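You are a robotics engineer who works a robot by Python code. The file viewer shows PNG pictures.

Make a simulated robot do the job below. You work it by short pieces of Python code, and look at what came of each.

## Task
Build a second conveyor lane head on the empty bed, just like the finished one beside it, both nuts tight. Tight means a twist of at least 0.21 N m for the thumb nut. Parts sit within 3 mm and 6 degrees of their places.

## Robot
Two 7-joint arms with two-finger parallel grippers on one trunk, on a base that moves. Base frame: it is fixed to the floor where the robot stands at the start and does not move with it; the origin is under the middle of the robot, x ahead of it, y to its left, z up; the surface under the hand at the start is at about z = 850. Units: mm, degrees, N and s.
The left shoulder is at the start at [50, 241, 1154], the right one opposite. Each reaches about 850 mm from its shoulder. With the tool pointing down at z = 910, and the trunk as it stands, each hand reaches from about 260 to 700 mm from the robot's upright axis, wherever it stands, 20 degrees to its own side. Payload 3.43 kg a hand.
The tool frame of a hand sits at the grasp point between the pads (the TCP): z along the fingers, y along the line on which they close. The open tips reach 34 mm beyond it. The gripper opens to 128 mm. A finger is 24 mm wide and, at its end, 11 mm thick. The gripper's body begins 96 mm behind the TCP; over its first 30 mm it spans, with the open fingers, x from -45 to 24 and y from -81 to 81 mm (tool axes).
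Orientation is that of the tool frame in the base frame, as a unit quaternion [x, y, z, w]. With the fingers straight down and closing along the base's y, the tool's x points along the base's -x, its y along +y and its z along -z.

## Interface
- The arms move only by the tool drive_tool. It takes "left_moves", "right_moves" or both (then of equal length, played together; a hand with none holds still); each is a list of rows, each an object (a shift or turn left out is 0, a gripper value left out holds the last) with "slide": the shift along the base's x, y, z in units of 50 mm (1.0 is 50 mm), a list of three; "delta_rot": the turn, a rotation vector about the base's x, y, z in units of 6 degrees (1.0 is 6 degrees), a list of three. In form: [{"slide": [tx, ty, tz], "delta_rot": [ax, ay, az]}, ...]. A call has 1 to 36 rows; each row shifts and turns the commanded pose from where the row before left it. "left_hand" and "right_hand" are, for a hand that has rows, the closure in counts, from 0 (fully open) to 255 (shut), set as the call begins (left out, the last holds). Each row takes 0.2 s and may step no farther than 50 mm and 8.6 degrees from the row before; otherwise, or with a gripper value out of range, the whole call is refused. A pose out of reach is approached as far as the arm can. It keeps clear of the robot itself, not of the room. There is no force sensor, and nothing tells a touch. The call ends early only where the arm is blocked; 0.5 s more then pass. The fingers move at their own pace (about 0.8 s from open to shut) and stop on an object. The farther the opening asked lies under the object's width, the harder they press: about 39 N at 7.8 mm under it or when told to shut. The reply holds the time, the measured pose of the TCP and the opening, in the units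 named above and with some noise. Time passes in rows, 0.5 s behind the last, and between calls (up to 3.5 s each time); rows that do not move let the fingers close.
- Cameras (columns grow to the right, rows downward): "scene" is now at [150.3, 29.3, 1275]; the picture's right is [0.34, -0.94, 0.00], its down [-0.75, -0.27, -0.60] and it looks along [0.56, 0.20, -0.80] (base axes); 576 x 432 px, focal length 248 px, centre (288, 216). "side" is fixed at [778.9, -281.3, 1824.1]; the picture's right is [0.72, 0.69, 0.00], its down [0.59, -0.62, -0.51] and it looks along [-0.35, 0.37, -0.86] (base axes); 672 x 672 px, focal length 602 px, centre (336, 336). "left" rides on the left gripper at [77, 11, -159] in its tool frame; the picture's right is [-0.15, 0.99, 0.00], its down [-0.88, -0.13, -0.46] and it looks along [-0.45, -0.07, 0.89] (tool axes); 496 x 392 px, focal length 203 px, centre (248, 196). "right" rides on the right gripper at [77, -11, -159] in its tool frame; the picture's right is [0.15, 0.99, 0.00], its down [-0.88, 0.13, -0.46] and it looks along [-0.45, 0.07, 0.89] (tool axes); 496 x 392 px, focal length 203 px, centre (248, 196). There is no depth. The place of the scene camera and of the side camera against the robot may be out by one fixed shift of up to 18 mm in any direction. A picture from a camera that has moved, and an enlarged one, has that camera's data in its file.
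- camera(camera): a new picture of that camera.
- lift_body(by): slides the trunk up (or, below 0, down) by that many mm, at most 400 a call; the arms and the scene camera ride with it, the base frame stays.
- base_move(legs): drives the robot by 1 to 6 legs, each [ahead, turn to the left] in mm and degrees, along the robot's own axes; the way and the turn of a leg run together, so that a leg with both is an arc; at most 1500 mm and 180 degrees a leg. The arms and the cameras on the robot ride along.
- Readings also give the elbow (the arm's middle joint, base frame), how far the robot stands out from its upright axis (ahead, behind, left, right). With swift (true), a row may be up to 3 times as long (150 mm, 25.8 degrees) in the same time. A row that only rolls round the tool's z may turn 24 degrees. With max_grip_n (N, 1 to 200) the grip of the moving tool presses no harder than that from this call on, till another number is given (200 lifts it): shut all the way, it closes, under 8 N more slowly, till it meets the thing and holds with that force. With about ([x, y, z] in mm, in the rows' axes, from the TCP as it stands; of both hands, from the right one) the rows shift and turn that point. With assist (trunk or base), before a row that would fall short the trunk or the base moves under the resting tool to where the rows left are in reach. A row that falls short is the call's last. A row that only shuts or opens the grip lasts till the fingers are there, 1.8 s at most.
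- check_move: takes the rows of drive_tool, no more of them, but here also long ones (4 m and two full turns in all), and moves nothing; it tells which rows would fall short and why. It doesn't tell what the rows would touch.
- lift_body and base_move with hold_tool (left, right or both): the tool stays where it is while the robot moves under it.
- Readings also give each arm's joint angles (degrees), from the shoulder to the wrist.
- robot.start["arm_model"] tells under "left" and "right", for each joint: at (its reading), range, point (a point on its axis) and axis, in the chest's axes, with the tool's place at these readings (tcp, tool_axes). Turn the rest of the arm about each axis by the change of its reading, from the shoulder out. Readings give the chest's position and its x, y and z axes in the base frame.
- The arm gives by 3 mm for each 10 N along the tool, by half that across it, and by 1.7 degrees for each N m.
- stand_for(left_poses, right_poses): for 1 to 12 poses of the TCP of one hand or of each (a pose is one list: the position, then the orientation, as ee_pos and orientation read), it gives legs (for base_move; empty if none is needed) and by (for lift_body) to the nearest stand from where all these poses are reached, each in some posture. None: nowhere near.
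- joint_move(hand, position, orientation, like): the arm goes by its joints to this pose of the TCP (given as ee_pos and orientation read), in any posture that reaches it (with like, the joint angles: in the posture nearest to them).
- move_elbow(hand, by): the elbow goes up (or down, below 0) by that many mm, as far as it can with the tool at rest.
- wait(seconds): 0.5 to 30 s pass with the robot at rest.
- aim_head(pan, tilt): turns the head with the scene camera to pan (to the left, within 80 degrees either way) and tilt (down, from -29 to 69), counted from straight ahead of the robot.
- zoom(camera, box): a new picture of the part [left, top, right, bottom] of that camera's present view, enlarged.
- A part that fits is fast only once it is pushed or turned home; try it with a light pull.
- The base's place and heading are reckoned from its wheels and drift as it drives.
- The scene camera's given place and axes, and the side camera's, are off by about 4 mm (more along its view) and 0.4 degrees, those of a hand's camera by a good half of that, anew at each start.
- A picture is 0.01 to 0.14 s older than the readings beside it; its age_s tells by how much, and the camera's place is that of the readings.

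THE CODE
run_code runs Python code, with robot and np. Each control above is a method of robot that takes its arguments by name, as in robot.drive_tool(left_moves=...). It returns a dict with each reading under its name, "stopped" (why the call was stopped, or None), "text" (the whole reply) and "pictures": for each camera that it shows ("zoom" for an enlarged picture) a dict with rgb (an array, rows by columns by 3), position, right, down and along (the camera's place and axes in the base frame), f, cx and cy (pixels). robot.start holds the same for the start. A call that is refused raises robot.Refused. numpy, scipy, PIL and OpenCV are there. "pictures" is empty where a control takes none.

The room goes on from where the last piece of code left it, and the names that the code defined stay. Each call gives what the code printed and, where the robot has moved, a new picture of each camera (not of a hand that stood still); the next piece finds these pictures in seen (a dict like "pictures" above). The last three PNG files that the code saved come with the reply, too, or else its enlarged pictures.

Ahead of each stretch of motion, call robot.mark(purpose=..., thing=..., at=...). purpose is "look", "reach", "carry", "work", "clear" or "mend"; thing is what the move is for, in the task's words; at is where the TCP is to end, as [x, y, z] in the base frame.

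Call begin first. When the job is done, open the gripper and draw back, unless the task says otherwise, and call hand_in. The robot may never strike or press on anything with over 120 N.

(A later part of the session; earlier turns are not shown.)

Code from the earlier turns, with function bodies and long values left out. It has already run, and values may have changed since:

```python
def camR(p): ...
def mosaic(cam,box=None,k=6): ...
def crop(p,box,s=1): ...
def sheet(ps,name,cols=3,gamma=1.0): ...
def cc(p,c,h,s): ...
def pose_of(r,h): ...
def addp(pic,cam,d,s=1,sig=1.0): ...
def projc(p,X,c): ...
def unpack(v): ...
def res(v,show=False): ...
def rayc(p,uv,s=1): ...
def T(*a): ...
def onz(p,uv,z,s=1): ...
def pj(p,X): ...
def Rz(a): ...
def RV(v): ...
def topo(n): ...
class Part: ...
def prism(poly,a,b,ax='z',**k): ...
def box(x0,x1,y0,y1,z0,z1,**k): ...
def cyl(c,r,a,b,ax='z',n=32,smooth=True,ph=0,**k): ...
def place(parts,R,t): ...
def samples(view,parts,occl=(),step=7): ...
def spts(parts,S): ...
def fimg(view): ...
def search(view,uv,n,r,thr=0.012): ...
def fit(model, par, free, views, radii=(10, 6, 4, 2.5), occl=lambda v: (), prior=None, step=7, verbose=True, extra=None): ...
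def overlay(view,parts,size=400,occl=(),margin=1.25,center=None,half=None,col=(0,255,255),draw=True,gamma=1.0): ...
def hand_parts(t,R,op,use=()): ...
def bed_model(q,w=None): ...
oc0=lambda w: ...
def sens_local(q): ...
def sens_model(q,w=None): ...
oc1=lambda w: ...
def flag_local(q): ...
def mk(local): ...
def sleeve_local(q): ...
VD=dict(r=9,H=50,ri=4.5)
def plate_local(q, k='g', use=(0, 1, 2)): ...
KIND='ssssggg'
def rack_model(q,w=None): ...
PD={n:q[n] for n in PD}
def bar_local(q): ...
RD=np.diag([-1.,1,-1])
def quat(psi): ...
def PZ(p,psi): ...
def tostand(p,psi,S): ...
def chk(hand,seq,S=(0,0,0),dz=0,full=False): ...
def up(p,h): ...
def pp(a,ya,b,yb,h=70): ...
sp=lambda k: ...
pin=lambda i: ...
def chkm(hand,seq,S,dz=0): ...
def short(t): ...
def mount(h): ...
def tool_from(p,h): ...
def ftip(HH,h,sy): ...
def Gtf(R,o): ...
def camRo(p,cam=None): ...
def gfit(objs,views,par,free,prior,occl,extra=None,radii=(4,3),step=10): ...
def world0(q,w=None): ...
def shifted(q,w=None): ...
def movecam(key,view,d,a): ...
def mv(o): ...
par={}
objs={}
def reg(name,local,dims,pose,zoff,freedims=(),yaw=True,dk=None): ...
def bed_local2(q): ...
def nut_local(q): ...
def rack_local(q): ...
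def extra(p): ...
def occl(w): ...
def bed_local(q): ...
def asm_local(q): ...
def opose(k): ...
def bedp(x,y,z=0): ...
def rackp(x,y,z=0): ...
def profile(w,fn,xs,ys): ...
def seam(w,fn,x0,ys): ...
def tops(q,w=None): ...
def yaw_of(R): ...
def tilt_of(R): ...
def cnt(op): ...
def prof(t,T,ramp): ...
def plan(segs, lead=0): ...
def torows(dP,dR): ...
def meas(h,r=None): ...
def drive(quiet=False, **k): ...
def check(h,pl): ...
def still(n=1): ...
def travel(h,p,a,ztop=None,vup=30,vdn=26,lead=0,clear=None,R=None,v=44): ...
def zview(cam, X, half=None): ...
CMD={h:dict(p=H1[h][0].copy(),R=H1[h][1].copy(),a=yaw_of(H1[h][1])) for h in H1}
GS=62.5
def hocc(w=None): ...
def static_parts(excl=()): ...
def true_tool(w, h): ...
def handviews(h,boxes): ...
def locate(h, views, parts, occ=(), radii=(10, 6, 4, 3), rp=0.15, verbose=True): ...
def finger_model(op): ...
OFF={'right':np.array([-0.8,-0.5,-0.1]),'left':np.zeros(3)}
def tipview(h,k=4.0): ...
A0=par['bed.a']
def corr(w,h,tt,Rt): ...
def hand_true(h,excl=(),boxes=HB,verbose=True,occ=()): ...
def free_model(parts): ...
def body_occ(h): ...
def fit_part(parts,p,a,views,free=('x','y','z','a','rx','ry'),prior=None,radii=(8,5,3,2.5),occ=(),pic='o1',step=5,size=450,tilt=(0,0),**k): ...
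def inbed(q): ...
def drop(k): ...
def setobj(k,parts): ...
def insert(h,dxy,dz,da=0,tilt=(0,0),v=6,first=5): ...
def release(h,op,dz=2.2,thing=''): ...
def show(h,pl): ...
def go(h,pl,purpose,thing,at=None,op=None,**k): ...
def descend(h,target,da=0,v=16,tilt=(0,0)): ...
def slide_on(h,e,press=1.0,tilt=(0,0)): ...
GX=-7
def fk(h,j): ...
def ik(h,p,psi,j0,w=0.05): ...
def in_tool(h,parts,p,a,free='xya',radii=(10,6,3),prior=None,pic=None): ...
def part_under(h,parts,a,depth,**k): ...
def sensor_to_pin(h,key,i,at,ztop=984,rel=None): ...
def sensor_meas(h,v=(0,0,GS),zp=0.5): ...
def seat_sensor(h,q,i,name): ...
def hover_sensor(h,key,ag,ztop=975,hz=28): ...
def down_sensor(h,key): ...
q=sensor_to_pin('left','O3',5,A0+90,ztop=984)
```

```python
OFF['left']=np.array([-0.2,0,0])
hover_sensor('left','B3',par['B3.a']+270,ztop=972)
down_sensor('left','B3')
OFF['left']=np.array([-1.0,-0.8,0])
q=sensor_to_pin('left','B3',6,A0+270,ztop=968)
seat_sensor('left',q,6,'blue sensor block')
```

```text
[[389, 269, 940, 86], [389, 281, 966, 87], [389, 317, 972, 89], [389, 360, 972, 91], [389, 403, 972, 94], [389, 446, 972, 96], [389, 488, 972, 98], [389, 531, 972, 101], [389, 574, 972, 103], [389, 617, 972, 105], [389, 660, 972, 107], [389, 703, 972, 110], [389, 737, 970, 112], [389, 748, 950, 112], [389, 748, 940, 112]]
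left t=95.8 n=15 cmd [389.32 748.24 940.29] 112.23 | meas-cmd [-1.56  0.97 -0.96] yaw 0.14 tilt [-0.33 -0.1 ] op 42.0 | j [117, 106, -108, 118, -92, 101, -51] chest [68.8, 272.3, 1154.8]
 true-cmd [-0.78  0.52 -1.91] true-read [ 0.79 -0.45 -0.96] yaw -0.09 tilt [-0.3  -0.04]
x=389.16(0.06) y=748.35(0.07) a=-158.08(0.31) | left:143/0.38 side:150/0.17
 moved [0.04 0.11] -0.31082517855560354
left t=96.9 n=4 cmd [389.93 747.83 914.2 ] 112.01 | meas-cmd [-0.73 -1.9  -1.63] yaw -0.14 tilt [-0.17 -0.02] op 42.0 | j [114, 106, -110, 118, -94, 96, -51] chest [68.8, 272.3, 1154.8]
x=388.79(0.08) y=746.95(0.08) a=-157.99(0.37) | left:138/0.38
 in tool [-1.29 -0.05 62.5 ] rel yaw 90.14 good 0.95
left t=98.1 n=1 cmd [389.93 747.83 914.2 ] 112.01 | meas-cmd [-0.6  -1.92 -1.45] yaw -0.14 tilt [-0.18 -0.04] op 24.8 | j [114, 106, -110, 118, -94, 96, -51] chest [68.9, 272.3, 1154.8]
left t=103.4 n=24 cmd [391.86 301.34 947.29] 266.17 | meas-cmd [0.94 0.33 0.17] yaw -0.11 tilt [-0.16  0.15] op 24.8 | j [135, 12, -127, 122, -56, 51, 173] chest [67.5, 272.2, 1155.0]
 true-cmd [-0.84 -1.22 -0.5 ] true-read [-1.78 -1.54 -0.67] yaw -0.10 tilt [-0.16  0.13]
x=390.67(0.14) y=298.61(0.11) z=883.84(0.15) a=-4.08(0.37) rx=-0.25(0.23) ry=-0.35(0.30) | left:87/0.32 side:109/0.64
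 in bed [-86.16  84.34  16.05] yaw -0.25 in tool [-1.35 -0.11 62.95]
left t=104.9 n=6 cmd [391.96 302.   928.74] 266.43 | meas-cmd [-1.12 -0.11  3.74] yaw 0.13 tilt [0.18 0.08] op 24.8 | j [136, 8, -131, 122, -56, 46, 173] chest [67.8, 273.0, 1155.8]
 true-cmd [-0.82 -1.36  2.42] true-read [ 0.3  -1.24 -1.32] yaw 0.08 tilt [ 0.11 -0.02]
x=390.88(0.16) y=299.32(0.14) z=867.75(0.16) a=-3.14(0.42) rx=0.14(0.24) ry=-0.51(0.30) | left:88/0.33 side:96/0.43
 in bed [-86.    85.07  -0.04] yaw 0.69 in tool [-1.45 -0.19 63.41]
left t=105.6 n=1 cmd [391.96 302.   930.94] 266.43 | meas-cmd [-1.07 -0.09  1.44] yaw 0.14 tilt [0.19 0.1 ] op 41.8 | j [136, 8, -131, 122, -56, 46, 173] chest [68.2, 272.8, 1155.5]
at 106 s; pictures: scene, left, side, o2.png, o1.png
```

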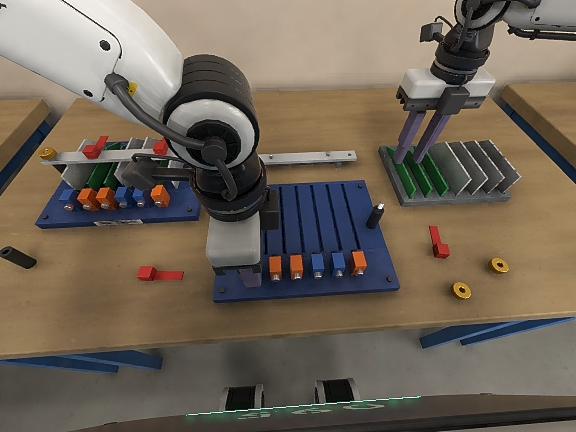

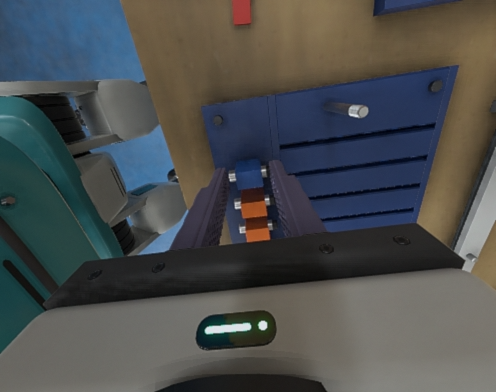

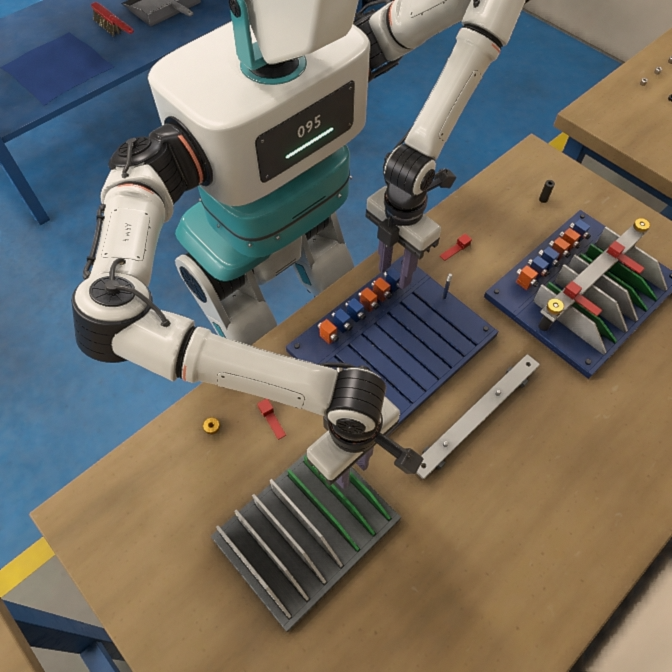

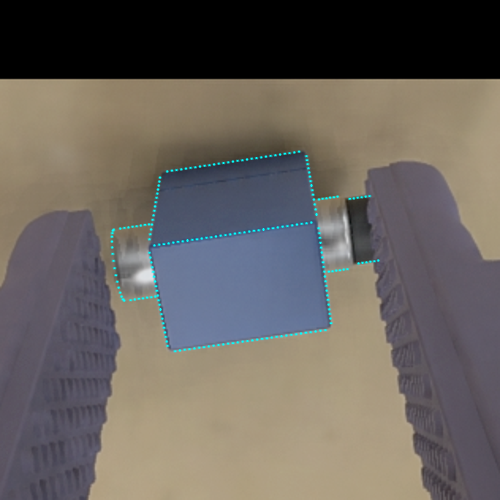

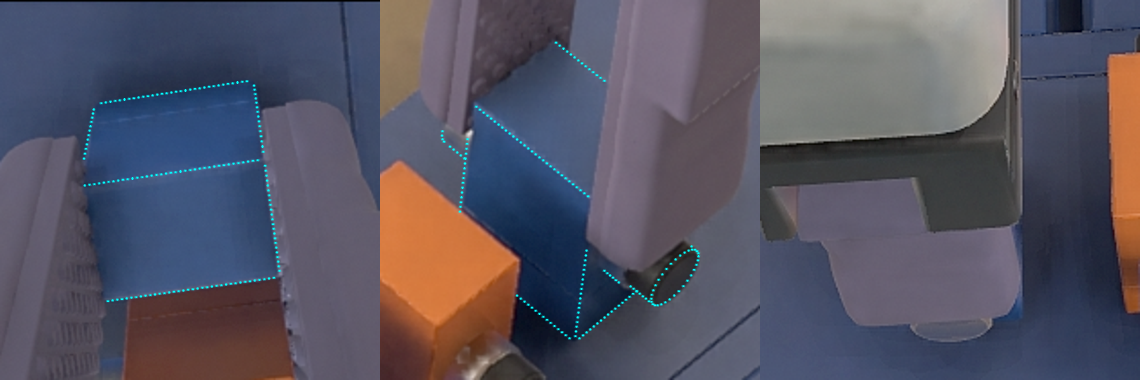

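```python
p,_=opose('SL');g=up(p,59)
pl=travel('left',up(g,36),A0+190,ztop=975,clear=2.2);show('left',pl)
r=go('left',pl,'reach','sleeve',g)
tt,Rt,tv,hv=hand_true('left',('SL',),verbose=False)
q=fit_part(sleeve_local(VD),p,0,[tv,zview('side',up(p,25))],free='xy',pic=None);d=np.array([q['x'],q['y']])-p[:2];print(d);assert np.abs(d).max()<1.5
r=go('left',descend('left',[q['x'],q['y'],p[2]+59]),'reach','sleeve')
v,da,good=part_under('left',sleeve_local(VD),0,59,free='xy');assert good>0.5 and np.abs(v[:2]).max()<3
r=drive(left=still(1),left_op=0)
drop('SL')
tgt=bedp(0.1,137.1,72+59+7)-[-0.6,-0.3,0]-Rz(A0+180)@RD@[v[0],0,0]
pl=travel('left',tgt,A0+180,ztop=1016,vup=34,vdn=10,clear=3.5);show('left',pl)
r=go('left',pl,'carry','sleeve',bedp(0,137,59))
tt,Rt,tv,hv=hand_true('left',(),verbose=False)
p=tt+Rt@[v[0],0,59]
vs=[tv,zview('side',up(p,15)),zview('scene',up(p,15))]
q=fit_part(sleeve_local(VD),p,0,vs,free=('x','y','z','rx','ry'),margin=1.6,prior=dict(z=1));print('in bed',inbed(q),'in tool',Rt.T@(np.array([q['x'],q['y'],q['z']])-tt))
```

```text
[[392, 302, 939, 266], [394, 310, 965, 265], [399, 339, 975, 259], [407, 379, 975, 251], [415, 419, 975, 243], [424, 460, 975, 235], [432, 500, 975, 227], [440, 541, 975, 219], [448, 581, 975, 211], [456, 621, 975, 203], [464, 662, 975, 195], [471, 695, 974, 189], [473, 707, 955, 186], [473, 707, 945, 186]]
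left t=108.9 n=14 cmd [473.13 707.45 944.79] 186.17 | meas-cmd [-0.79 -1.17  0.07] yaw 0.02 tilt [0.14 0.12] op 41.8 | j [123, 86, -120, 108, -87, 92, 31] chest [68.9, 270.8, 1155.5]
 true-cmd [ 0.82 -1.45 -1.01] true-read [ 1.61 -0.28 -1.09] yaw -0.17 tilt [0.07 0.14]
x=473.34(0.09) y=707.24(0.08) | left:99/0.29 side:54/0.59
[ 0.21 -0.2 ]
left t=110.2 n=4 cmd [472.52 708.7  909.81] 186.17 | meas-cmd [ 0.88 -1.38 -0.67] yaw 0.01 tilt [0.22 0.17] op 41.8 | j [119, 87, -122, 108, -90, 87, 31] chest [68.9, 270.7, 1155.5]
x=472.95(0.10) y=707.30(0.06) | left:107/0.40
 in tool [-0.3   0.21 59.  ] rel yaw 173.82 good 1.00
left t=110.9 n=1 cmd [472.52 708.7  909.81] 186.17 | meas-cmd [ 0.82 -1.3  -0.94] yaw 0.01 tilt [0.21 0.12] op 17.8 | j [119, 87, -122, 108, -90, 87, 31] chest [68.9, 270.8, 1155.5]
[[473, 709, 913, 186], [473, 709, 932, 186], [473, 707, 963, 186], [473, 689, 994, 186], [474, 651, 1013, 185], [475, 610, 1016, 183], [476, 569, 1016, 182], [477, 527, 1016, 181], [478, 486, 1016, 180], [479, 445, 1016, 179], [480, 404, 1016, 178], [481, 366, 1016, 177], [481, 348, 1010, 176], [481, 346, 1006, 176]]
left t=114.1 n=14 cmd [ 481.16  345.77 1005.79] 176.17 | meas-cmd [-0.33 -1.35 -1.11] yaw 0.22 tilt [-0.01  0.36] op 18.0 | j [118, 30, -107, 107, -67, 81, 72] chest [68.2, 272.4, 1153.5]
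 true-cmd [-0.73 -1.73 -0.51] true-read [-0.39 -0.37  0.61] yaw 0.03 tilt [0.04 0.26]
x=479.54(0.13) y=344.40(0.11) z=946.15(0.14) rx=0.04(0.17) ry=0.32(0.18) | left:103/0.71 side:42/0.33 scene:90/0.53
in bed [ -0.54 135.96  78.36] in tool [-0.65 -0.27 59.14]
at 114 s; pictures: scene, left, side, o1.png
```

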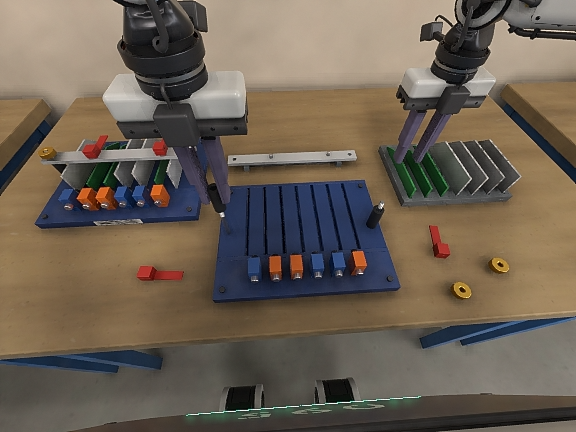

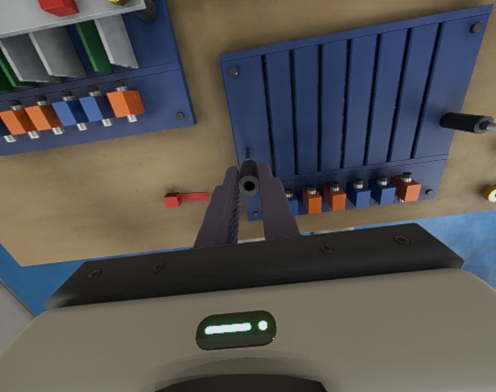

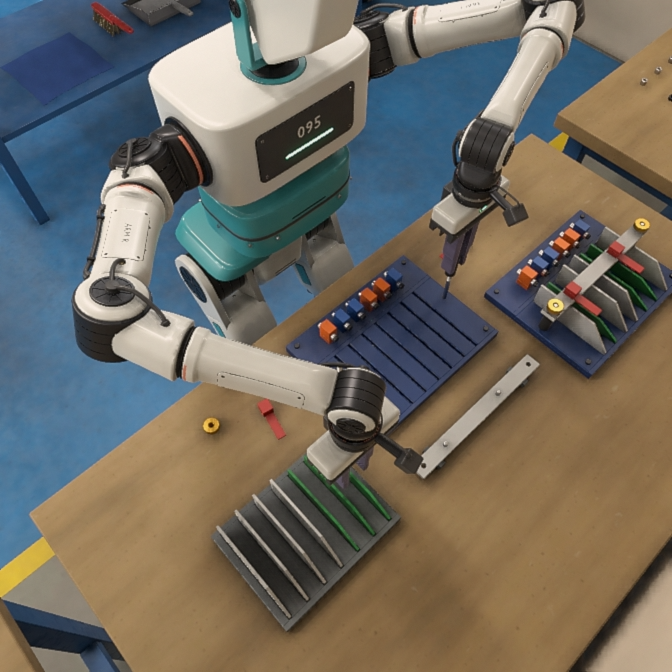

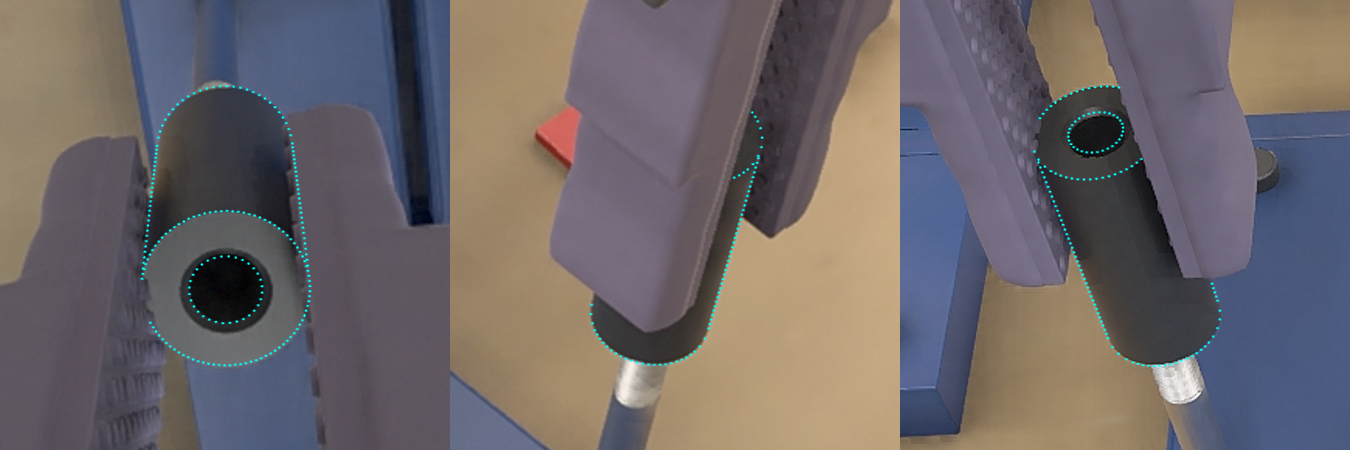

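```python
e=bedp(0.1,137.1,0)-[q['x'],q['y'],q['z']]
r=go('left',slide_on('left',e,press=1.3),'carry','sleeve')
tt,Rt,tv,hv=hand_true('left',(),verbose=False)
p=tt+Rt@[-0.6,-0.2,59]
vs=[tv,zview('side',up(p,25)),zview('scene',up(p,25))]
q=fit_part(sleeve_local(VD),p,0,vs,free=('x','y','z'),prior=dict(z=2),margin=1.6,size=380);b=inbed(q);print('in bed',b)
assert abs(b[2])<1
setobj('slvL',place(sleeve_local(VD)[:1],np.eye(3),bedp(0.1,137.1,0)))
release('left',38,dz=0.7,thing='sleeve')
pl=travel('left',[430,600,992],100,ztop=992,vup=28,clear=1.2);show('left',pl)
r=go('left',pl,'clear','sleeve')
def plate_parts(k): return plate_local(PD,k)
PD.update(L=159.25,Hs=60.5,Hg=37.0,t=3.92)
tt,Rt,tv,hv=hand_true('right',())
print(Rz(-A0)@(tt-rackp(GX,102,0)))
```

```text
left t=116.1 n=9 cmd [481.88 346.87 926.13] 176.17 | meas-cmd [-0.58 -0.66  1.74] yaw 0.28 tilt [ 0.01 -0.18] op 18.0 | j [111, 29, -113, 110, -76, 73, 75] chest [68.2, 271.7, 1155.2]
 true-cmd [-0.66 -1.1   1.07] true-read [-0.09 -0.44 -0.66] yaw 0.07 tilt [-0.03 -0.13]
x=480.54(0.08) y=346.12(0.08) z=867.89(0.19) | left:101/0.81 side:41/0.26 scene:80/0.76
in bed [  0.34 137.75   0.1 ]
left t=116.9 n=1 cmd [481.88 346.87 926.83] 176.17 | meas-cmd [-0.71 -1.32  0.12] yaw 0.17 tilt [ 0.01 -0.26] op 37.6 | j [111, 29, -113, 110, -76, 72, 76] chest [68.6, 271.6, 1155.1]
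[[482, 347, 930, 176], [482, 347, 947, 176], [482, 347, 973, 176], [482, 347, 989, 176], [481, 353, 992, 174], [477, 373, 992, 168], [471, 399, 992, 160], [466, 425, 992, 153], [460, 451, 992, 145], [455, 478, 992, 137], [450, 504, 992, 129], [444, 530, 992, 121], [439, 556, 992, 113], [434, 582, 992, 106], [431, 597, 992, 101], [430, 600, 992, 100]]
left t=120.6 n=16 cmd [430. 600. 992.] 100.00 | meas-cmd [ 1.04 -1.43  0.91] yaw 0.03 tilt [-0.14  0.17] op 37.6 | j [118, 81, -105, 125, -79, 98, -32] chest [68.7, 271.7, 1155.1]
x=-0.97(0.10) y=-0.15(0.05) z=-0.10(0.05) rx=-0.05(0.02) ry=0.07(0.06) rz=0.03(0.02) | right:109/0.17 right:138/0.17 right:119/0.30 right:211/0.17 right:374/0.18 right:149/0.44
 true-cmd [-0.16 -1.64 -0.76] true-read [-0.97 -0.15 -0.1 ] yaw 0.10 tilt [0.09 0.18]
[ 0.95 -1.58 84.24]
at 121 s; pictures: scene, left, side, o1.png
```

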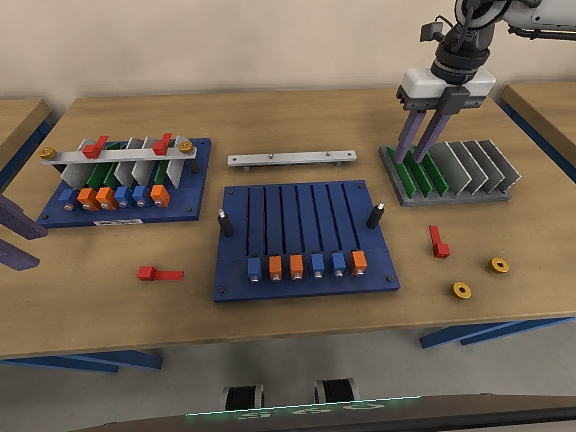

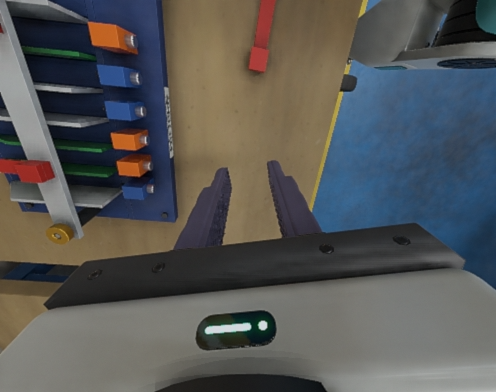

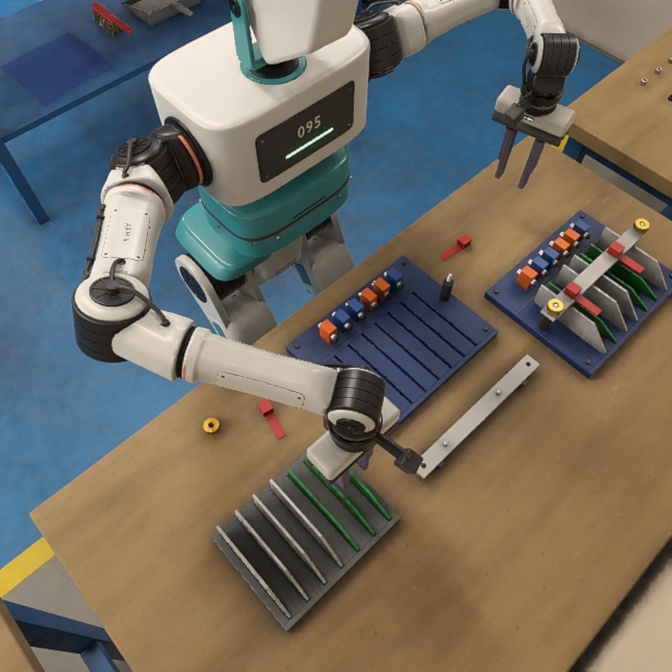

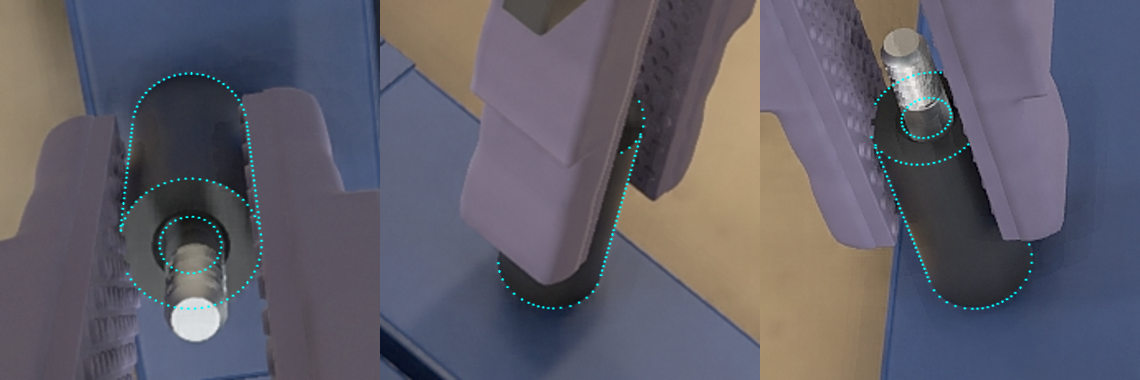

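```python
RA=par['rack.a']
setobj('rack',place([box(-89.6,90.3,-118.1,118.1,-6,10.6,use=(1,))],Rz(RA),rackp(0,0,0)))
for i,k in enumerate(KIND): setobj('pl%d'%i,place(plate_parts(k),Rz(RA),rackp(0,(i-3)*34,0)))
GZ={'g':55.,'s':69.5};PN={'g':'green plate','s':'grey plate'}
def plate_views(p,tv,hv):
    return [tv]+hv+[zview('side',up(p,20)+Rz(A0)@[x,0,0]) for x in(-55,55)]+[zview('scene',up(p,20)+Rz(A0)@[x,0,0]) for x in(-55,55)]
def plate_meas(k,v,zp=0.7,pic='o1',free=('x','y','z','a','rx','ry'),radii=(7,4,3,2.5)):
    tt,Rt,tv,hv=hand_true('right',(),verbose=False)
    p=tt+Rt@v;ex=corr(handviews('right',[[186,40,310,138]])[0],'right',tt,Rt)
    vs=plate_views(p,tv,[ex])
    oc=[x for n in objs if n[:3] in('pin','slv','slt') for x in objs[n][0](par)]+place([box(-124,120,-155,155,-18,0,use=())],Rz(A0),bedp(0,0,0))
    q=fit_part(plate_parts(k),p,A0,vs,free=free,prior=dict(z=zp,a=0.5),occ=oc,pic=None,radii=radii)
    if pic:
        m=free_model(plate_parts(k))(q);o=hocc()+oc;P_=lambda x,z:np.array([q['x'],q['y'],q['z']])+Rz(A0)@[x,0,z]
        sheet([overlay(w,m,330,o,center=P_(x,z),half=hf,gamma=0.7) for w,x,z,hf in((vs[1],72,8,22),(vs[2],-70,18,30),(vs[3],70,8,25),(vs[4],-75,15,28))],pic,4)
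    print(' in bed',inbed(q),'yaw %.2f'%(q['a']-A0),'in tool',Rt.T@(np.array([q['x'],q['y'],q['z']])-tt));return q
def plate_down(i):
    k=KIND[i];tt,Rt=CMD['right']['m']
    go('right',descend('right',rackp(GX,(i-3)*34,GZ[k]),da=(RA-180-yaw_of(Rt)+180)%360-180,v=13),'reach',PN[k],op=16)
def plate_carry(i,s,hz=5):
    k=KIND[i];c=CMD['right']
    drive(right=still(1),right_op=0);drop('pl%d'%i)
    tgt=bedp(30.6+GX,(s-3)*34,GZ[k]+hz)-OFF['right']
    pl=travel('right',tgt,c['a'],ztop=948+GZ[k],vup=32,vdn=24,clear=2.4);show('right',pl)
    go('right',pl,'carry',PN[k],bedp(30.6+GX,(s-3)*34,GZ[k]-11.4))
    return plate_meas(k,[-GX,0,GZ[k]])
OFF['right']=np.array([-0.6,-0.3,-0.3])
plate_down(6)
tt,Rt,tv,hv=hand_true('right',(),verbose=False);d=Rz(-A0)@(tt-rackp(GX,102,GZ['g']));print(d);assert abs(d[1])<1.6
q=plate_carry(6,5)
```

```text
right t=122.1 n=5 cmd [589.71 -36.49 912.15] -183.89 | meas-cmd [-0.33 -2.    0.35] yaw 0.25 tilt [0.02 0.15] op 15.6 | j [105, 40, -116, 80, -75, 77, 35] chest [68.6, 271.6, 1155.1]
 true-cmd [-0.83 -1.46  0.43] true-read [-0.5   0.54  0.09] yaw 0.18 tilt [0.09 0.17]
[-0.69  0.13  1.19]
right t=122.8 n=1 cmd [589.71 -36.49 912.15] -183.89 | meas-cmd [ 0.38 -1.61  0.81] yaw -0.26 tilt [0.1  0.05] op 2.7 | j [105, 40, -116, 80, -75, 77, 35] chest [68.7, 271.7, 1155.1]
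[[590, -36, 916, -184], [590, -36, 935, -184], [590, -36, 966, -184], [588, -32, 993, -184], [581, -6, 1003, -184], [569, 35, 1003, -184], [557, 76, 1003, -184], [545, 117, 1003, -184], [533, 159, 1003, -184], [521, 200, 1003, -184], [510, 241, 1003, -184], [501, 269, 1002, -184], [500, 275, 991, -184], [500, 275, 969, -184], [500, 275, 946, -184], [500, 275, 931, -184], [500, 275, 928, -184]]
right t=126.7 n=17 cmd [499.69 275.28 928.09] -183.89 | meas-cmd [-0.48  0.13  0.15] yaw -0.35 tilt [0.05 0.11] op 2.6 | j [108, 4, -110, 87, -70, 73, 77] chest [68.4, 271.2, 1152.1]
 true-cmd [ 0.33 -0.57 -0.35] true-read [ 0.8 -0.7 -0.5] yaw -0.27 tilt [0.13 0.06]
x=508.36(0.12) y=274.29(0.07) z=871.99(0.12) a=-4.44(0.04) rx=0.61(0.11) ry=0.25(0.15) | right:30/0.27 right:114/0.36 side:173/0.36 side:171/0.35 scene:134/0.57 scene:53/0.74
 in bed [32.89 67.93  4.2 ] yaw -0.61 in tool [ 8.42 -0.07 55.74]
at 127 s; pictures: scene, right, side, o1.png
```

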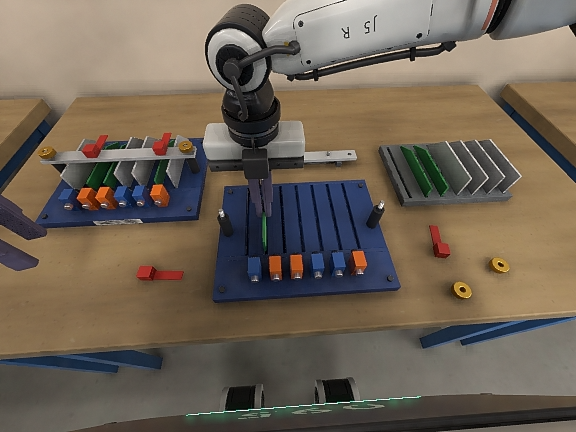

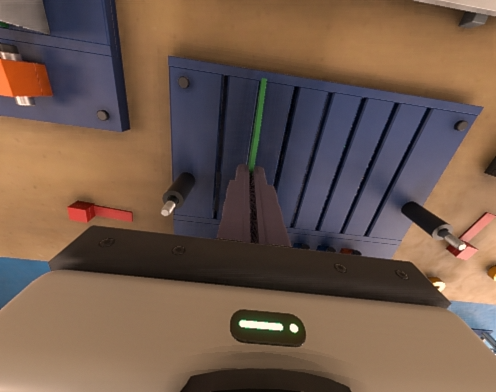

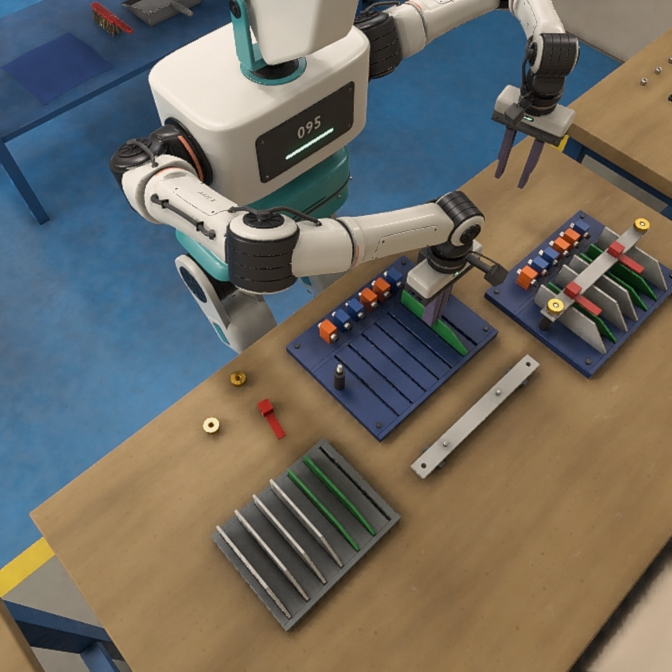

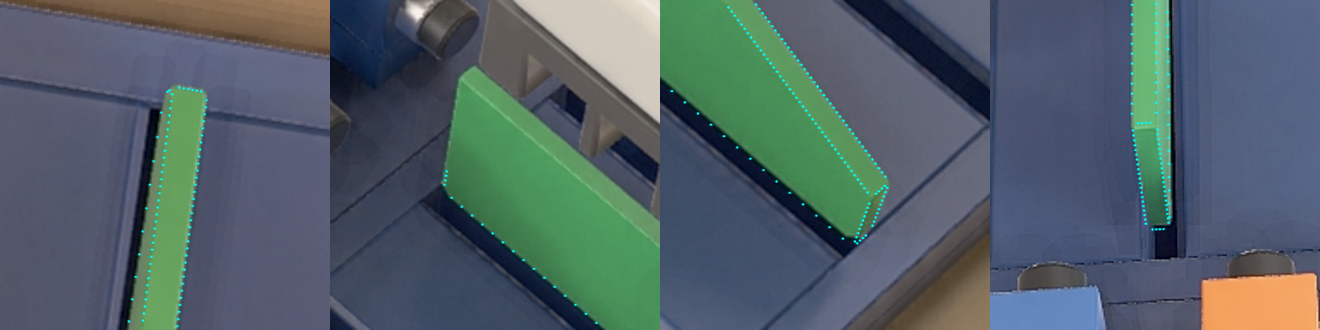

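```python
def plate_local(q,k='g',use=(0,1,2)):
    Hh=q['H'+k];L=q['L']/2;B=q.get('B',0)
    return [prism([(-L,B),(L,B),(L,q['E'+k]),(L-q['C'+k],Hh),(-L,Hh)],-q['t']/2,q['t']/2,'y',use=use)]
def hand_parts(t,R,op,use=()):
    ps=[]
    for s in (-1,1):
        y0=op/2+0.3
        ps.append(prism([(s*y0,34.3),(s*(y0+12),34.3),(s*(y0+13.5),-5),(s*y0,-5)],-12.5,12.5,'x',use=use))
        ps.append(prism([(s*y0,-4),(s*(y0+18),-4),(s*(y0+21),-96),(s*y0,-96)],-13,13,'x',use=use))
    ps.append(box(-24,24.5,-70,70,-160,-96,use=()))
    return place(ps,R,t)
tt,Rt,tv,hv=hand_true('right',())
p=np.array([q['x'],q['y'],q['z']]);ex=corr(handviews('right',[[186,40,310,138]])[0],'right',tt,Rt);vs=plate_views(p,tv,[ex])
def pm(q,w=None): return free_model(plate_local(q,'g'))(q)
oc=[x for n in objs if n[:3] in('pin','slv','slt') for x in objs[n][0](par)]
q2=fit(pm,{**PD,**q,'B':1.4},['x','y','z','a','rx','ry','B','L','Eg','Cg'],vs,radii=(5,3,2.5,2.5),occl=lambda w:hocc()+oc,step=5,prior=dict(z=1,B=1,L=0.3))
print(inbed(q2),q2['a']-A0,Rt.T@(np.array([q2['x'],q2['y'],q2['z']])-tt))
for ws,n in((vs[:2],'hand'),(vs[2:4],'side'),(vs[4:],'scene')):
    q3=fit(pm,q2,['x','y','a'],ws,radii=(3,2.5),occl=lambda w:hocc()+oc,step=4,verbose=False);print(n,inbed(q3),q3['a']-A0)
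P_=lambda x,z:np.array([q2['x'],q2['y'],q2['z']])+Rz(A0)@[x,0,z]
slot=place([box(-50.1,111.5,68-3.8,68+3.8,-0.02,0,use=(1,),occ=False)],Rz(A0),bedp(0,0,0))
sheet([overlay(w,pm(q2)+slot,450,hocc(),center=P_(x,z),half=hf,gamma=0.7) for w,x,z,hf in((vs[1],76,8,16),(vs[2],-75,15,24),(vs[3],74,5,18),(vs[4],-78,15,24))],'o1',4)
```

```text
x=0.82(0.07) y=-0.71(0.06) z=-0.50(0.06) rx=0.08(0.03) ry=-0.04(0.04) rz=0.08(0.01) | right:197/0.50 right:152/0.31 right:145/0.21 right:196/0.49 right:440/0.23 right:181/0.37
 true-cmd [ 0.34 -0.58 -0.35] true-read [ 0.82 -0.71 -0.5 ] yaw -0.27 tilt [0.13 0.07]
x=508.26(0.12) y=274.14(0.08) z=871.62(0.17) a=-4.40(0.04) rx=0.23(0.15) ry=-0.15(0.15) B=1.09(0.25) L=159.63(0.18) Eg=15.13(0.36) Cg=44.55(0.62) | right:29/0.39 right:116/0.54 side:172/0.11 side:169/0.10 scene:119/0.42 scene:36/0.64
[32.81 67.77  3.83] -0.5759559558682183 [ 8.33  0.09 56.11]
hand [33.02 67.7   3.83] -0.5147870121227753
side [32.78 67.75  3.83] -0.540565055954167
scene [32.92 67.96  3.83] -0.43312342635838474
at 127 s; pictures: o1.png
```

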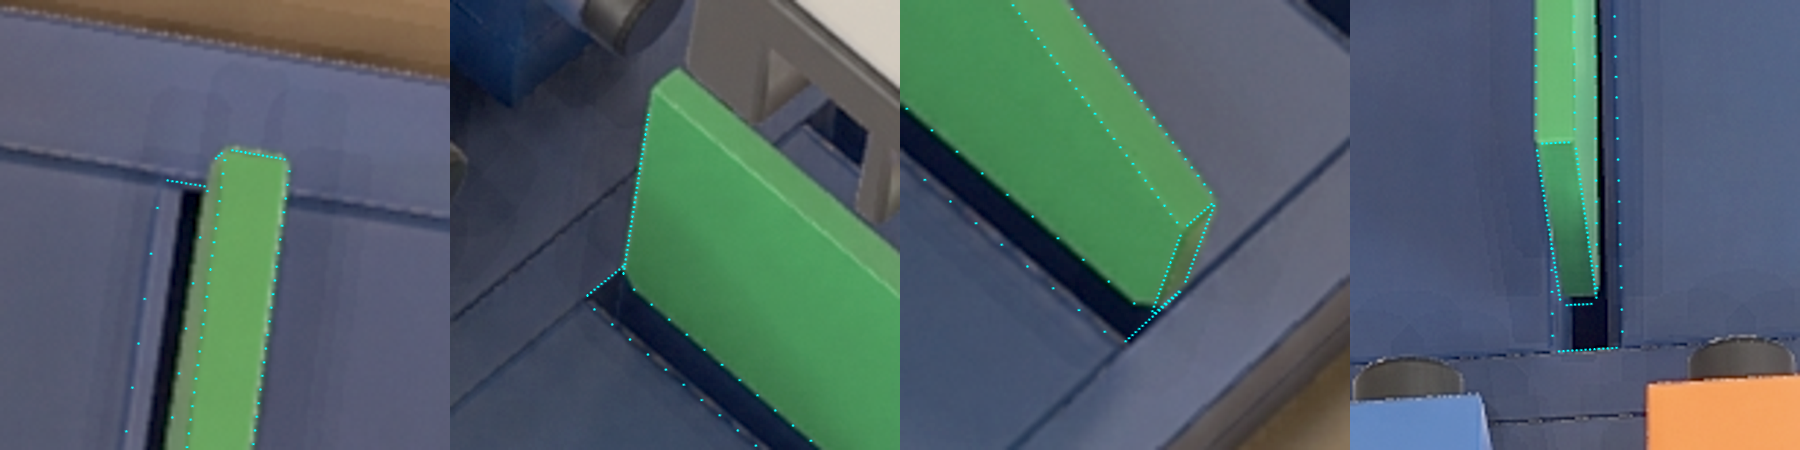

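```python
PD.update(B=1.2,L=159.5)
def plate_seat(k,q,s,press=1.8):
    h='right';e=bedp(30.7,(s-3)*34,-11.4)-[q['x'],q['y'],q['z']];assert np.abs(e[:2]).max()<4 and abs(q['a']-A0)<1.5
    v=CMD[h]['m'][1].T@(np.array([q['x'],q['y'],q['z']])-CMD[h]['m'][0])
    pl=plan([dict(d=[e[0],e[1],0],r=[0,0,A0-q['a']],v=4,w=1,ramp=0.8),dict(d=[0,0,e[2]-press],v=5,at=0.6,ramp=1.8)])
    go(h,pl,'carry',PN[k])
    q=plate_meas(k,v,zp=2);b=inbed(q)
    assert abs(b[2]+11.4)<0.9 and abs(q['ry'])<0.6,'not seated'
    setobj('slt%d'%s,place(plate_parts(k),Rz(A0),bedp(b[0],(s-3)*34,-11.4)))
    return q
q=plate_seat('g',q2,5)
```

```text
right t=128.1 n=6 cmd [497.6  275.65 911.06] -183.32 | meas-cmd [ 0.12 -0.15  1.31] yaw -0.39 tilt [0.02 0.05] op 2.6 | j [107, 4, -111, 88, -71, 72, 77] chest [68.1, 271.1, 1152.2]
 true-cmd [-0.15 -0.79  1.21] true-read [-0.27 -0.64 -0.1 ] yaw -0.36 tilt [0.17 0.06]
x=505.37(0.19) y=274.48(0.15) z=856.24(0.19) a=-3.99(0.04) rx=0.29(0.27) ry=-0.01(0.20) | right:22/0.45 right:90/0.15 side:107/0.15 side:107/0.15 scene:84/0.30 scene:32/0.55
 in bed [ 29.89  67.92 -11.55] yaw -0.16 in tool [ 7.99  0.03 56.02]
at 128 s; pictures: scene, right, side, o1.png
```

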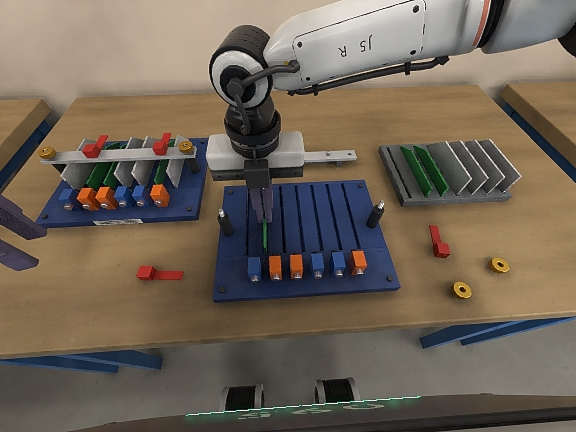

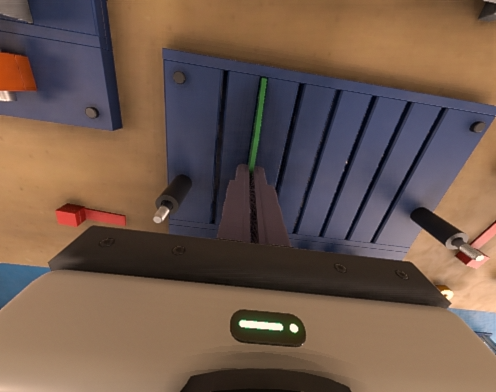

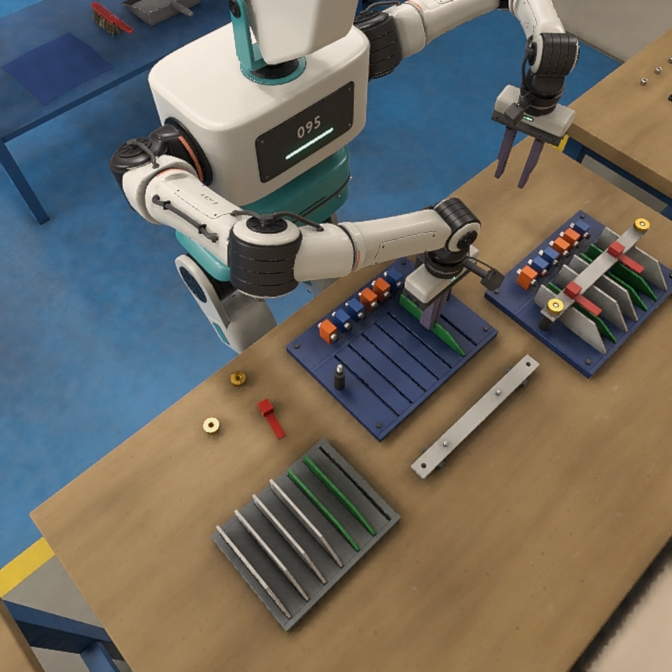

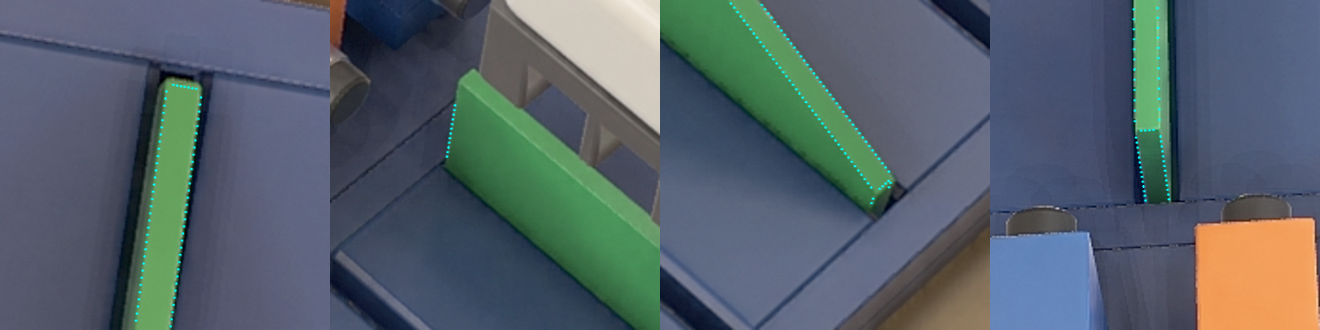

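```python
def plate_hover(i,ztop=966):
    k=KIND[i];g=rackp(GX,(i-3)*34,GZ[k])-[-0.6,-1.0,0];hz=(16 if k=='g' else 25)+9
    pl=travel('right',up(g,hz),A0-180,ztop=ztop,vup=26,vdn=20,clear=1.5);show('right',pl)
    go('right',pl,'reach',PN[k],g)
    tt,Rt,tv,hv=hand_true('right',(),verbose=False)
    ex=corr(handviews('right',[[186,40,310,138]])[0],'right',tt,Rt);p=rackp(0,(i-3)*34,0)
    oc=[x for n in objs if n[:2]=='pl' and n!='pl%d'%i for x in objs[n][0](par)]+objs['rack'][0](par)
    q=fit_part(plate_parts(k),p,RA,[tv,ex],free='xy',occ=oc,pic=None);d=np.array([q['x'],q['y']])-p[:2];assert np.abs(d).max()<1.5,d
def do_plate(i,s,ztop=966):
    plate_hover(i,ztop);plate_down(i);q=plate_carry(i,s,hz=4.5);q=plate_seat(KIND[i],q,s);release('right',16,dz=1.2,thing=PN[KIND[i]])
release('right',16,dz=1.2,thing='green plate')
OFF['right']=np.array([0.6,-0.5,-0.6])
do_plate(5,4,ztop=950)
```

```text
right t=129.0 n=1 cmd [497.6  275.65 912.26] -183.32 | meas-cmd [ 0.8  -2.11 -0.76] yaw 0.07 tilt [-0.03  0.08] op 15.8 | j [107, 4, -111, 88, -71, 72, 77] chest [68.4, 271.2, 1152.0]
[[498, 276, 919, -183], [498, 275, 941, -183], [501, 263, 950, -183], [509, 231, 950, -183], [520, 191, 950, -183], [530, 152, 950, -183], [540, 112, 950, -184], [550, 73, 950, -184], [561, 34, 950, -184], [571, -6, 950, -184], [581, -44, 950, -184], [587, -67, 942, -184], [588, -71, 936, -184]]
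right t=132.1 n=13 cmd [587.9  -71.05 936.39] -183.83 | meas-cmd [-0.4   1.09  0.4 ] yaw 0.16 tilt [-0.01 -0.01] op 15.8 | j [109, 43, -117, 79, -74, 80, 30] chest [68.4, 273.1, 1154.0]
 true-cmd [-1.56  0.08 -0.24] true-read [-1.17 -1.01 -0.64] yaw 0.14 tilt [0.03 0.11]
x=594.99(0.23) y=-72.56(0.04) | right:115/0.57 right:91/0.22
right t=133.3 n=4 cmd [588.86 -72.13 911.63] -183.93 | meas-cmd [-0.34 -1.6  -0.38] yaw -0.23 tilt [-0.07  0.11] op 15.8 | j [106, 43, -118, 78, -75, 77, 31] chest [68.4, 273.0, 1154.0]
right t=134.0 n=1 cmd [588.86 -72.13 911.63] -183.93 | meas-cmd [ 0.46  0.06 -0.73] yaw 0.02 tilt [0.08 0.01] op 2.7 | j [106, 43, -117, 78, -75, 77, 30] chest [68.4, 273.2, 1154.0]
[[589, -72, 915, -184], [589, -72, 935, -184], [589, -72, 966, -184], [587, -67, 993, -184], [580, -41, 1003, -184], [568, -1, 1003, -184], [555, 41, 1003, -184], [543, 82, 1003, -184], [531, 124, 1003, -184], [519, 165, 1003, -184], [507, 206, 1003, -184], [498, 235, 1002, -184], [496, 242, 991, -184], [496, 242, 969, -184], [496, 242, 946, -184], [496, 242, 931, -184], [496, 242, 928, -184]]
right t=137.7 n=17 cmd [496.22 241.55 927.89] -183.93 | meas-cmd [ 0.   -0.75  0.16] yaw -0.21 tilt [-0.05 -0.04] op 2.6 | j [110, 9, -112, 93, -70, 71, 76] chest [69.3, 272.6, 1152.9]
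 true-cmd [-0.1  -0.85 -1.23] true-read [-0.1  -0.1  -1.39] yaw -0.23 tilt [-0.    0.04]
x=502.67(0.12) y=240.15(0.06) z=871.79(0.11) a=-4.37(0.04) rx=0.17(0.11) ry=-0.12(0.13) | right:29/0.24 right:115/0.28 side:165/0.16 side:162/0.15 scene:118/0.32 scene:46/0.34
 in bed [29.5  33.48  4.  ] yaw -0.54 in tool [ 6.61  0.08 54.86]
right t=139.1 n=6 cmd [497.46 241.99 910.69] -183.39 | meas-cmd [-0.54 -0.65  0.96] yaw -0.38 tilt [-0.21  0.09] op 2.6 | j [109, 9, -113, 92, -71, 70, 76] chest [69.2, 272.5, 1152.9]
 true-cmd [-0.54 -0.39  0.31] true-read [-0.    0.26 -0.64] yaw -0.30 tilt [-0.12  0.11]
x=503.47(0.19) y=240.95(0.17) z=856.26(0.20) a=-3.97(0.05) rx=-0.06(0.28) ry=0.04(0.22) | right:22/0.28 right:92/0.21 side:102/0.16 side:102/0.18 scene:82/0.68 scene:41/0.44
 in bed [ 30.24  34.34 -11.54] yaw -0.15 in tool [ 6.68  0.11 54.73]
right t=139.9 n=1 cmd [497.46 241.99 911.89] -183.39 | meas-cmd [-0.8  -0.55 -0.32] yaw -0.36 tilt [-0.13  0.11] op 15.8 | j [109, 9, -113, 92, -71, 70, 76] chest [69.3, 272.6, 1152.8]
at 140 s; pictures: scene, right, side, o1.png
```

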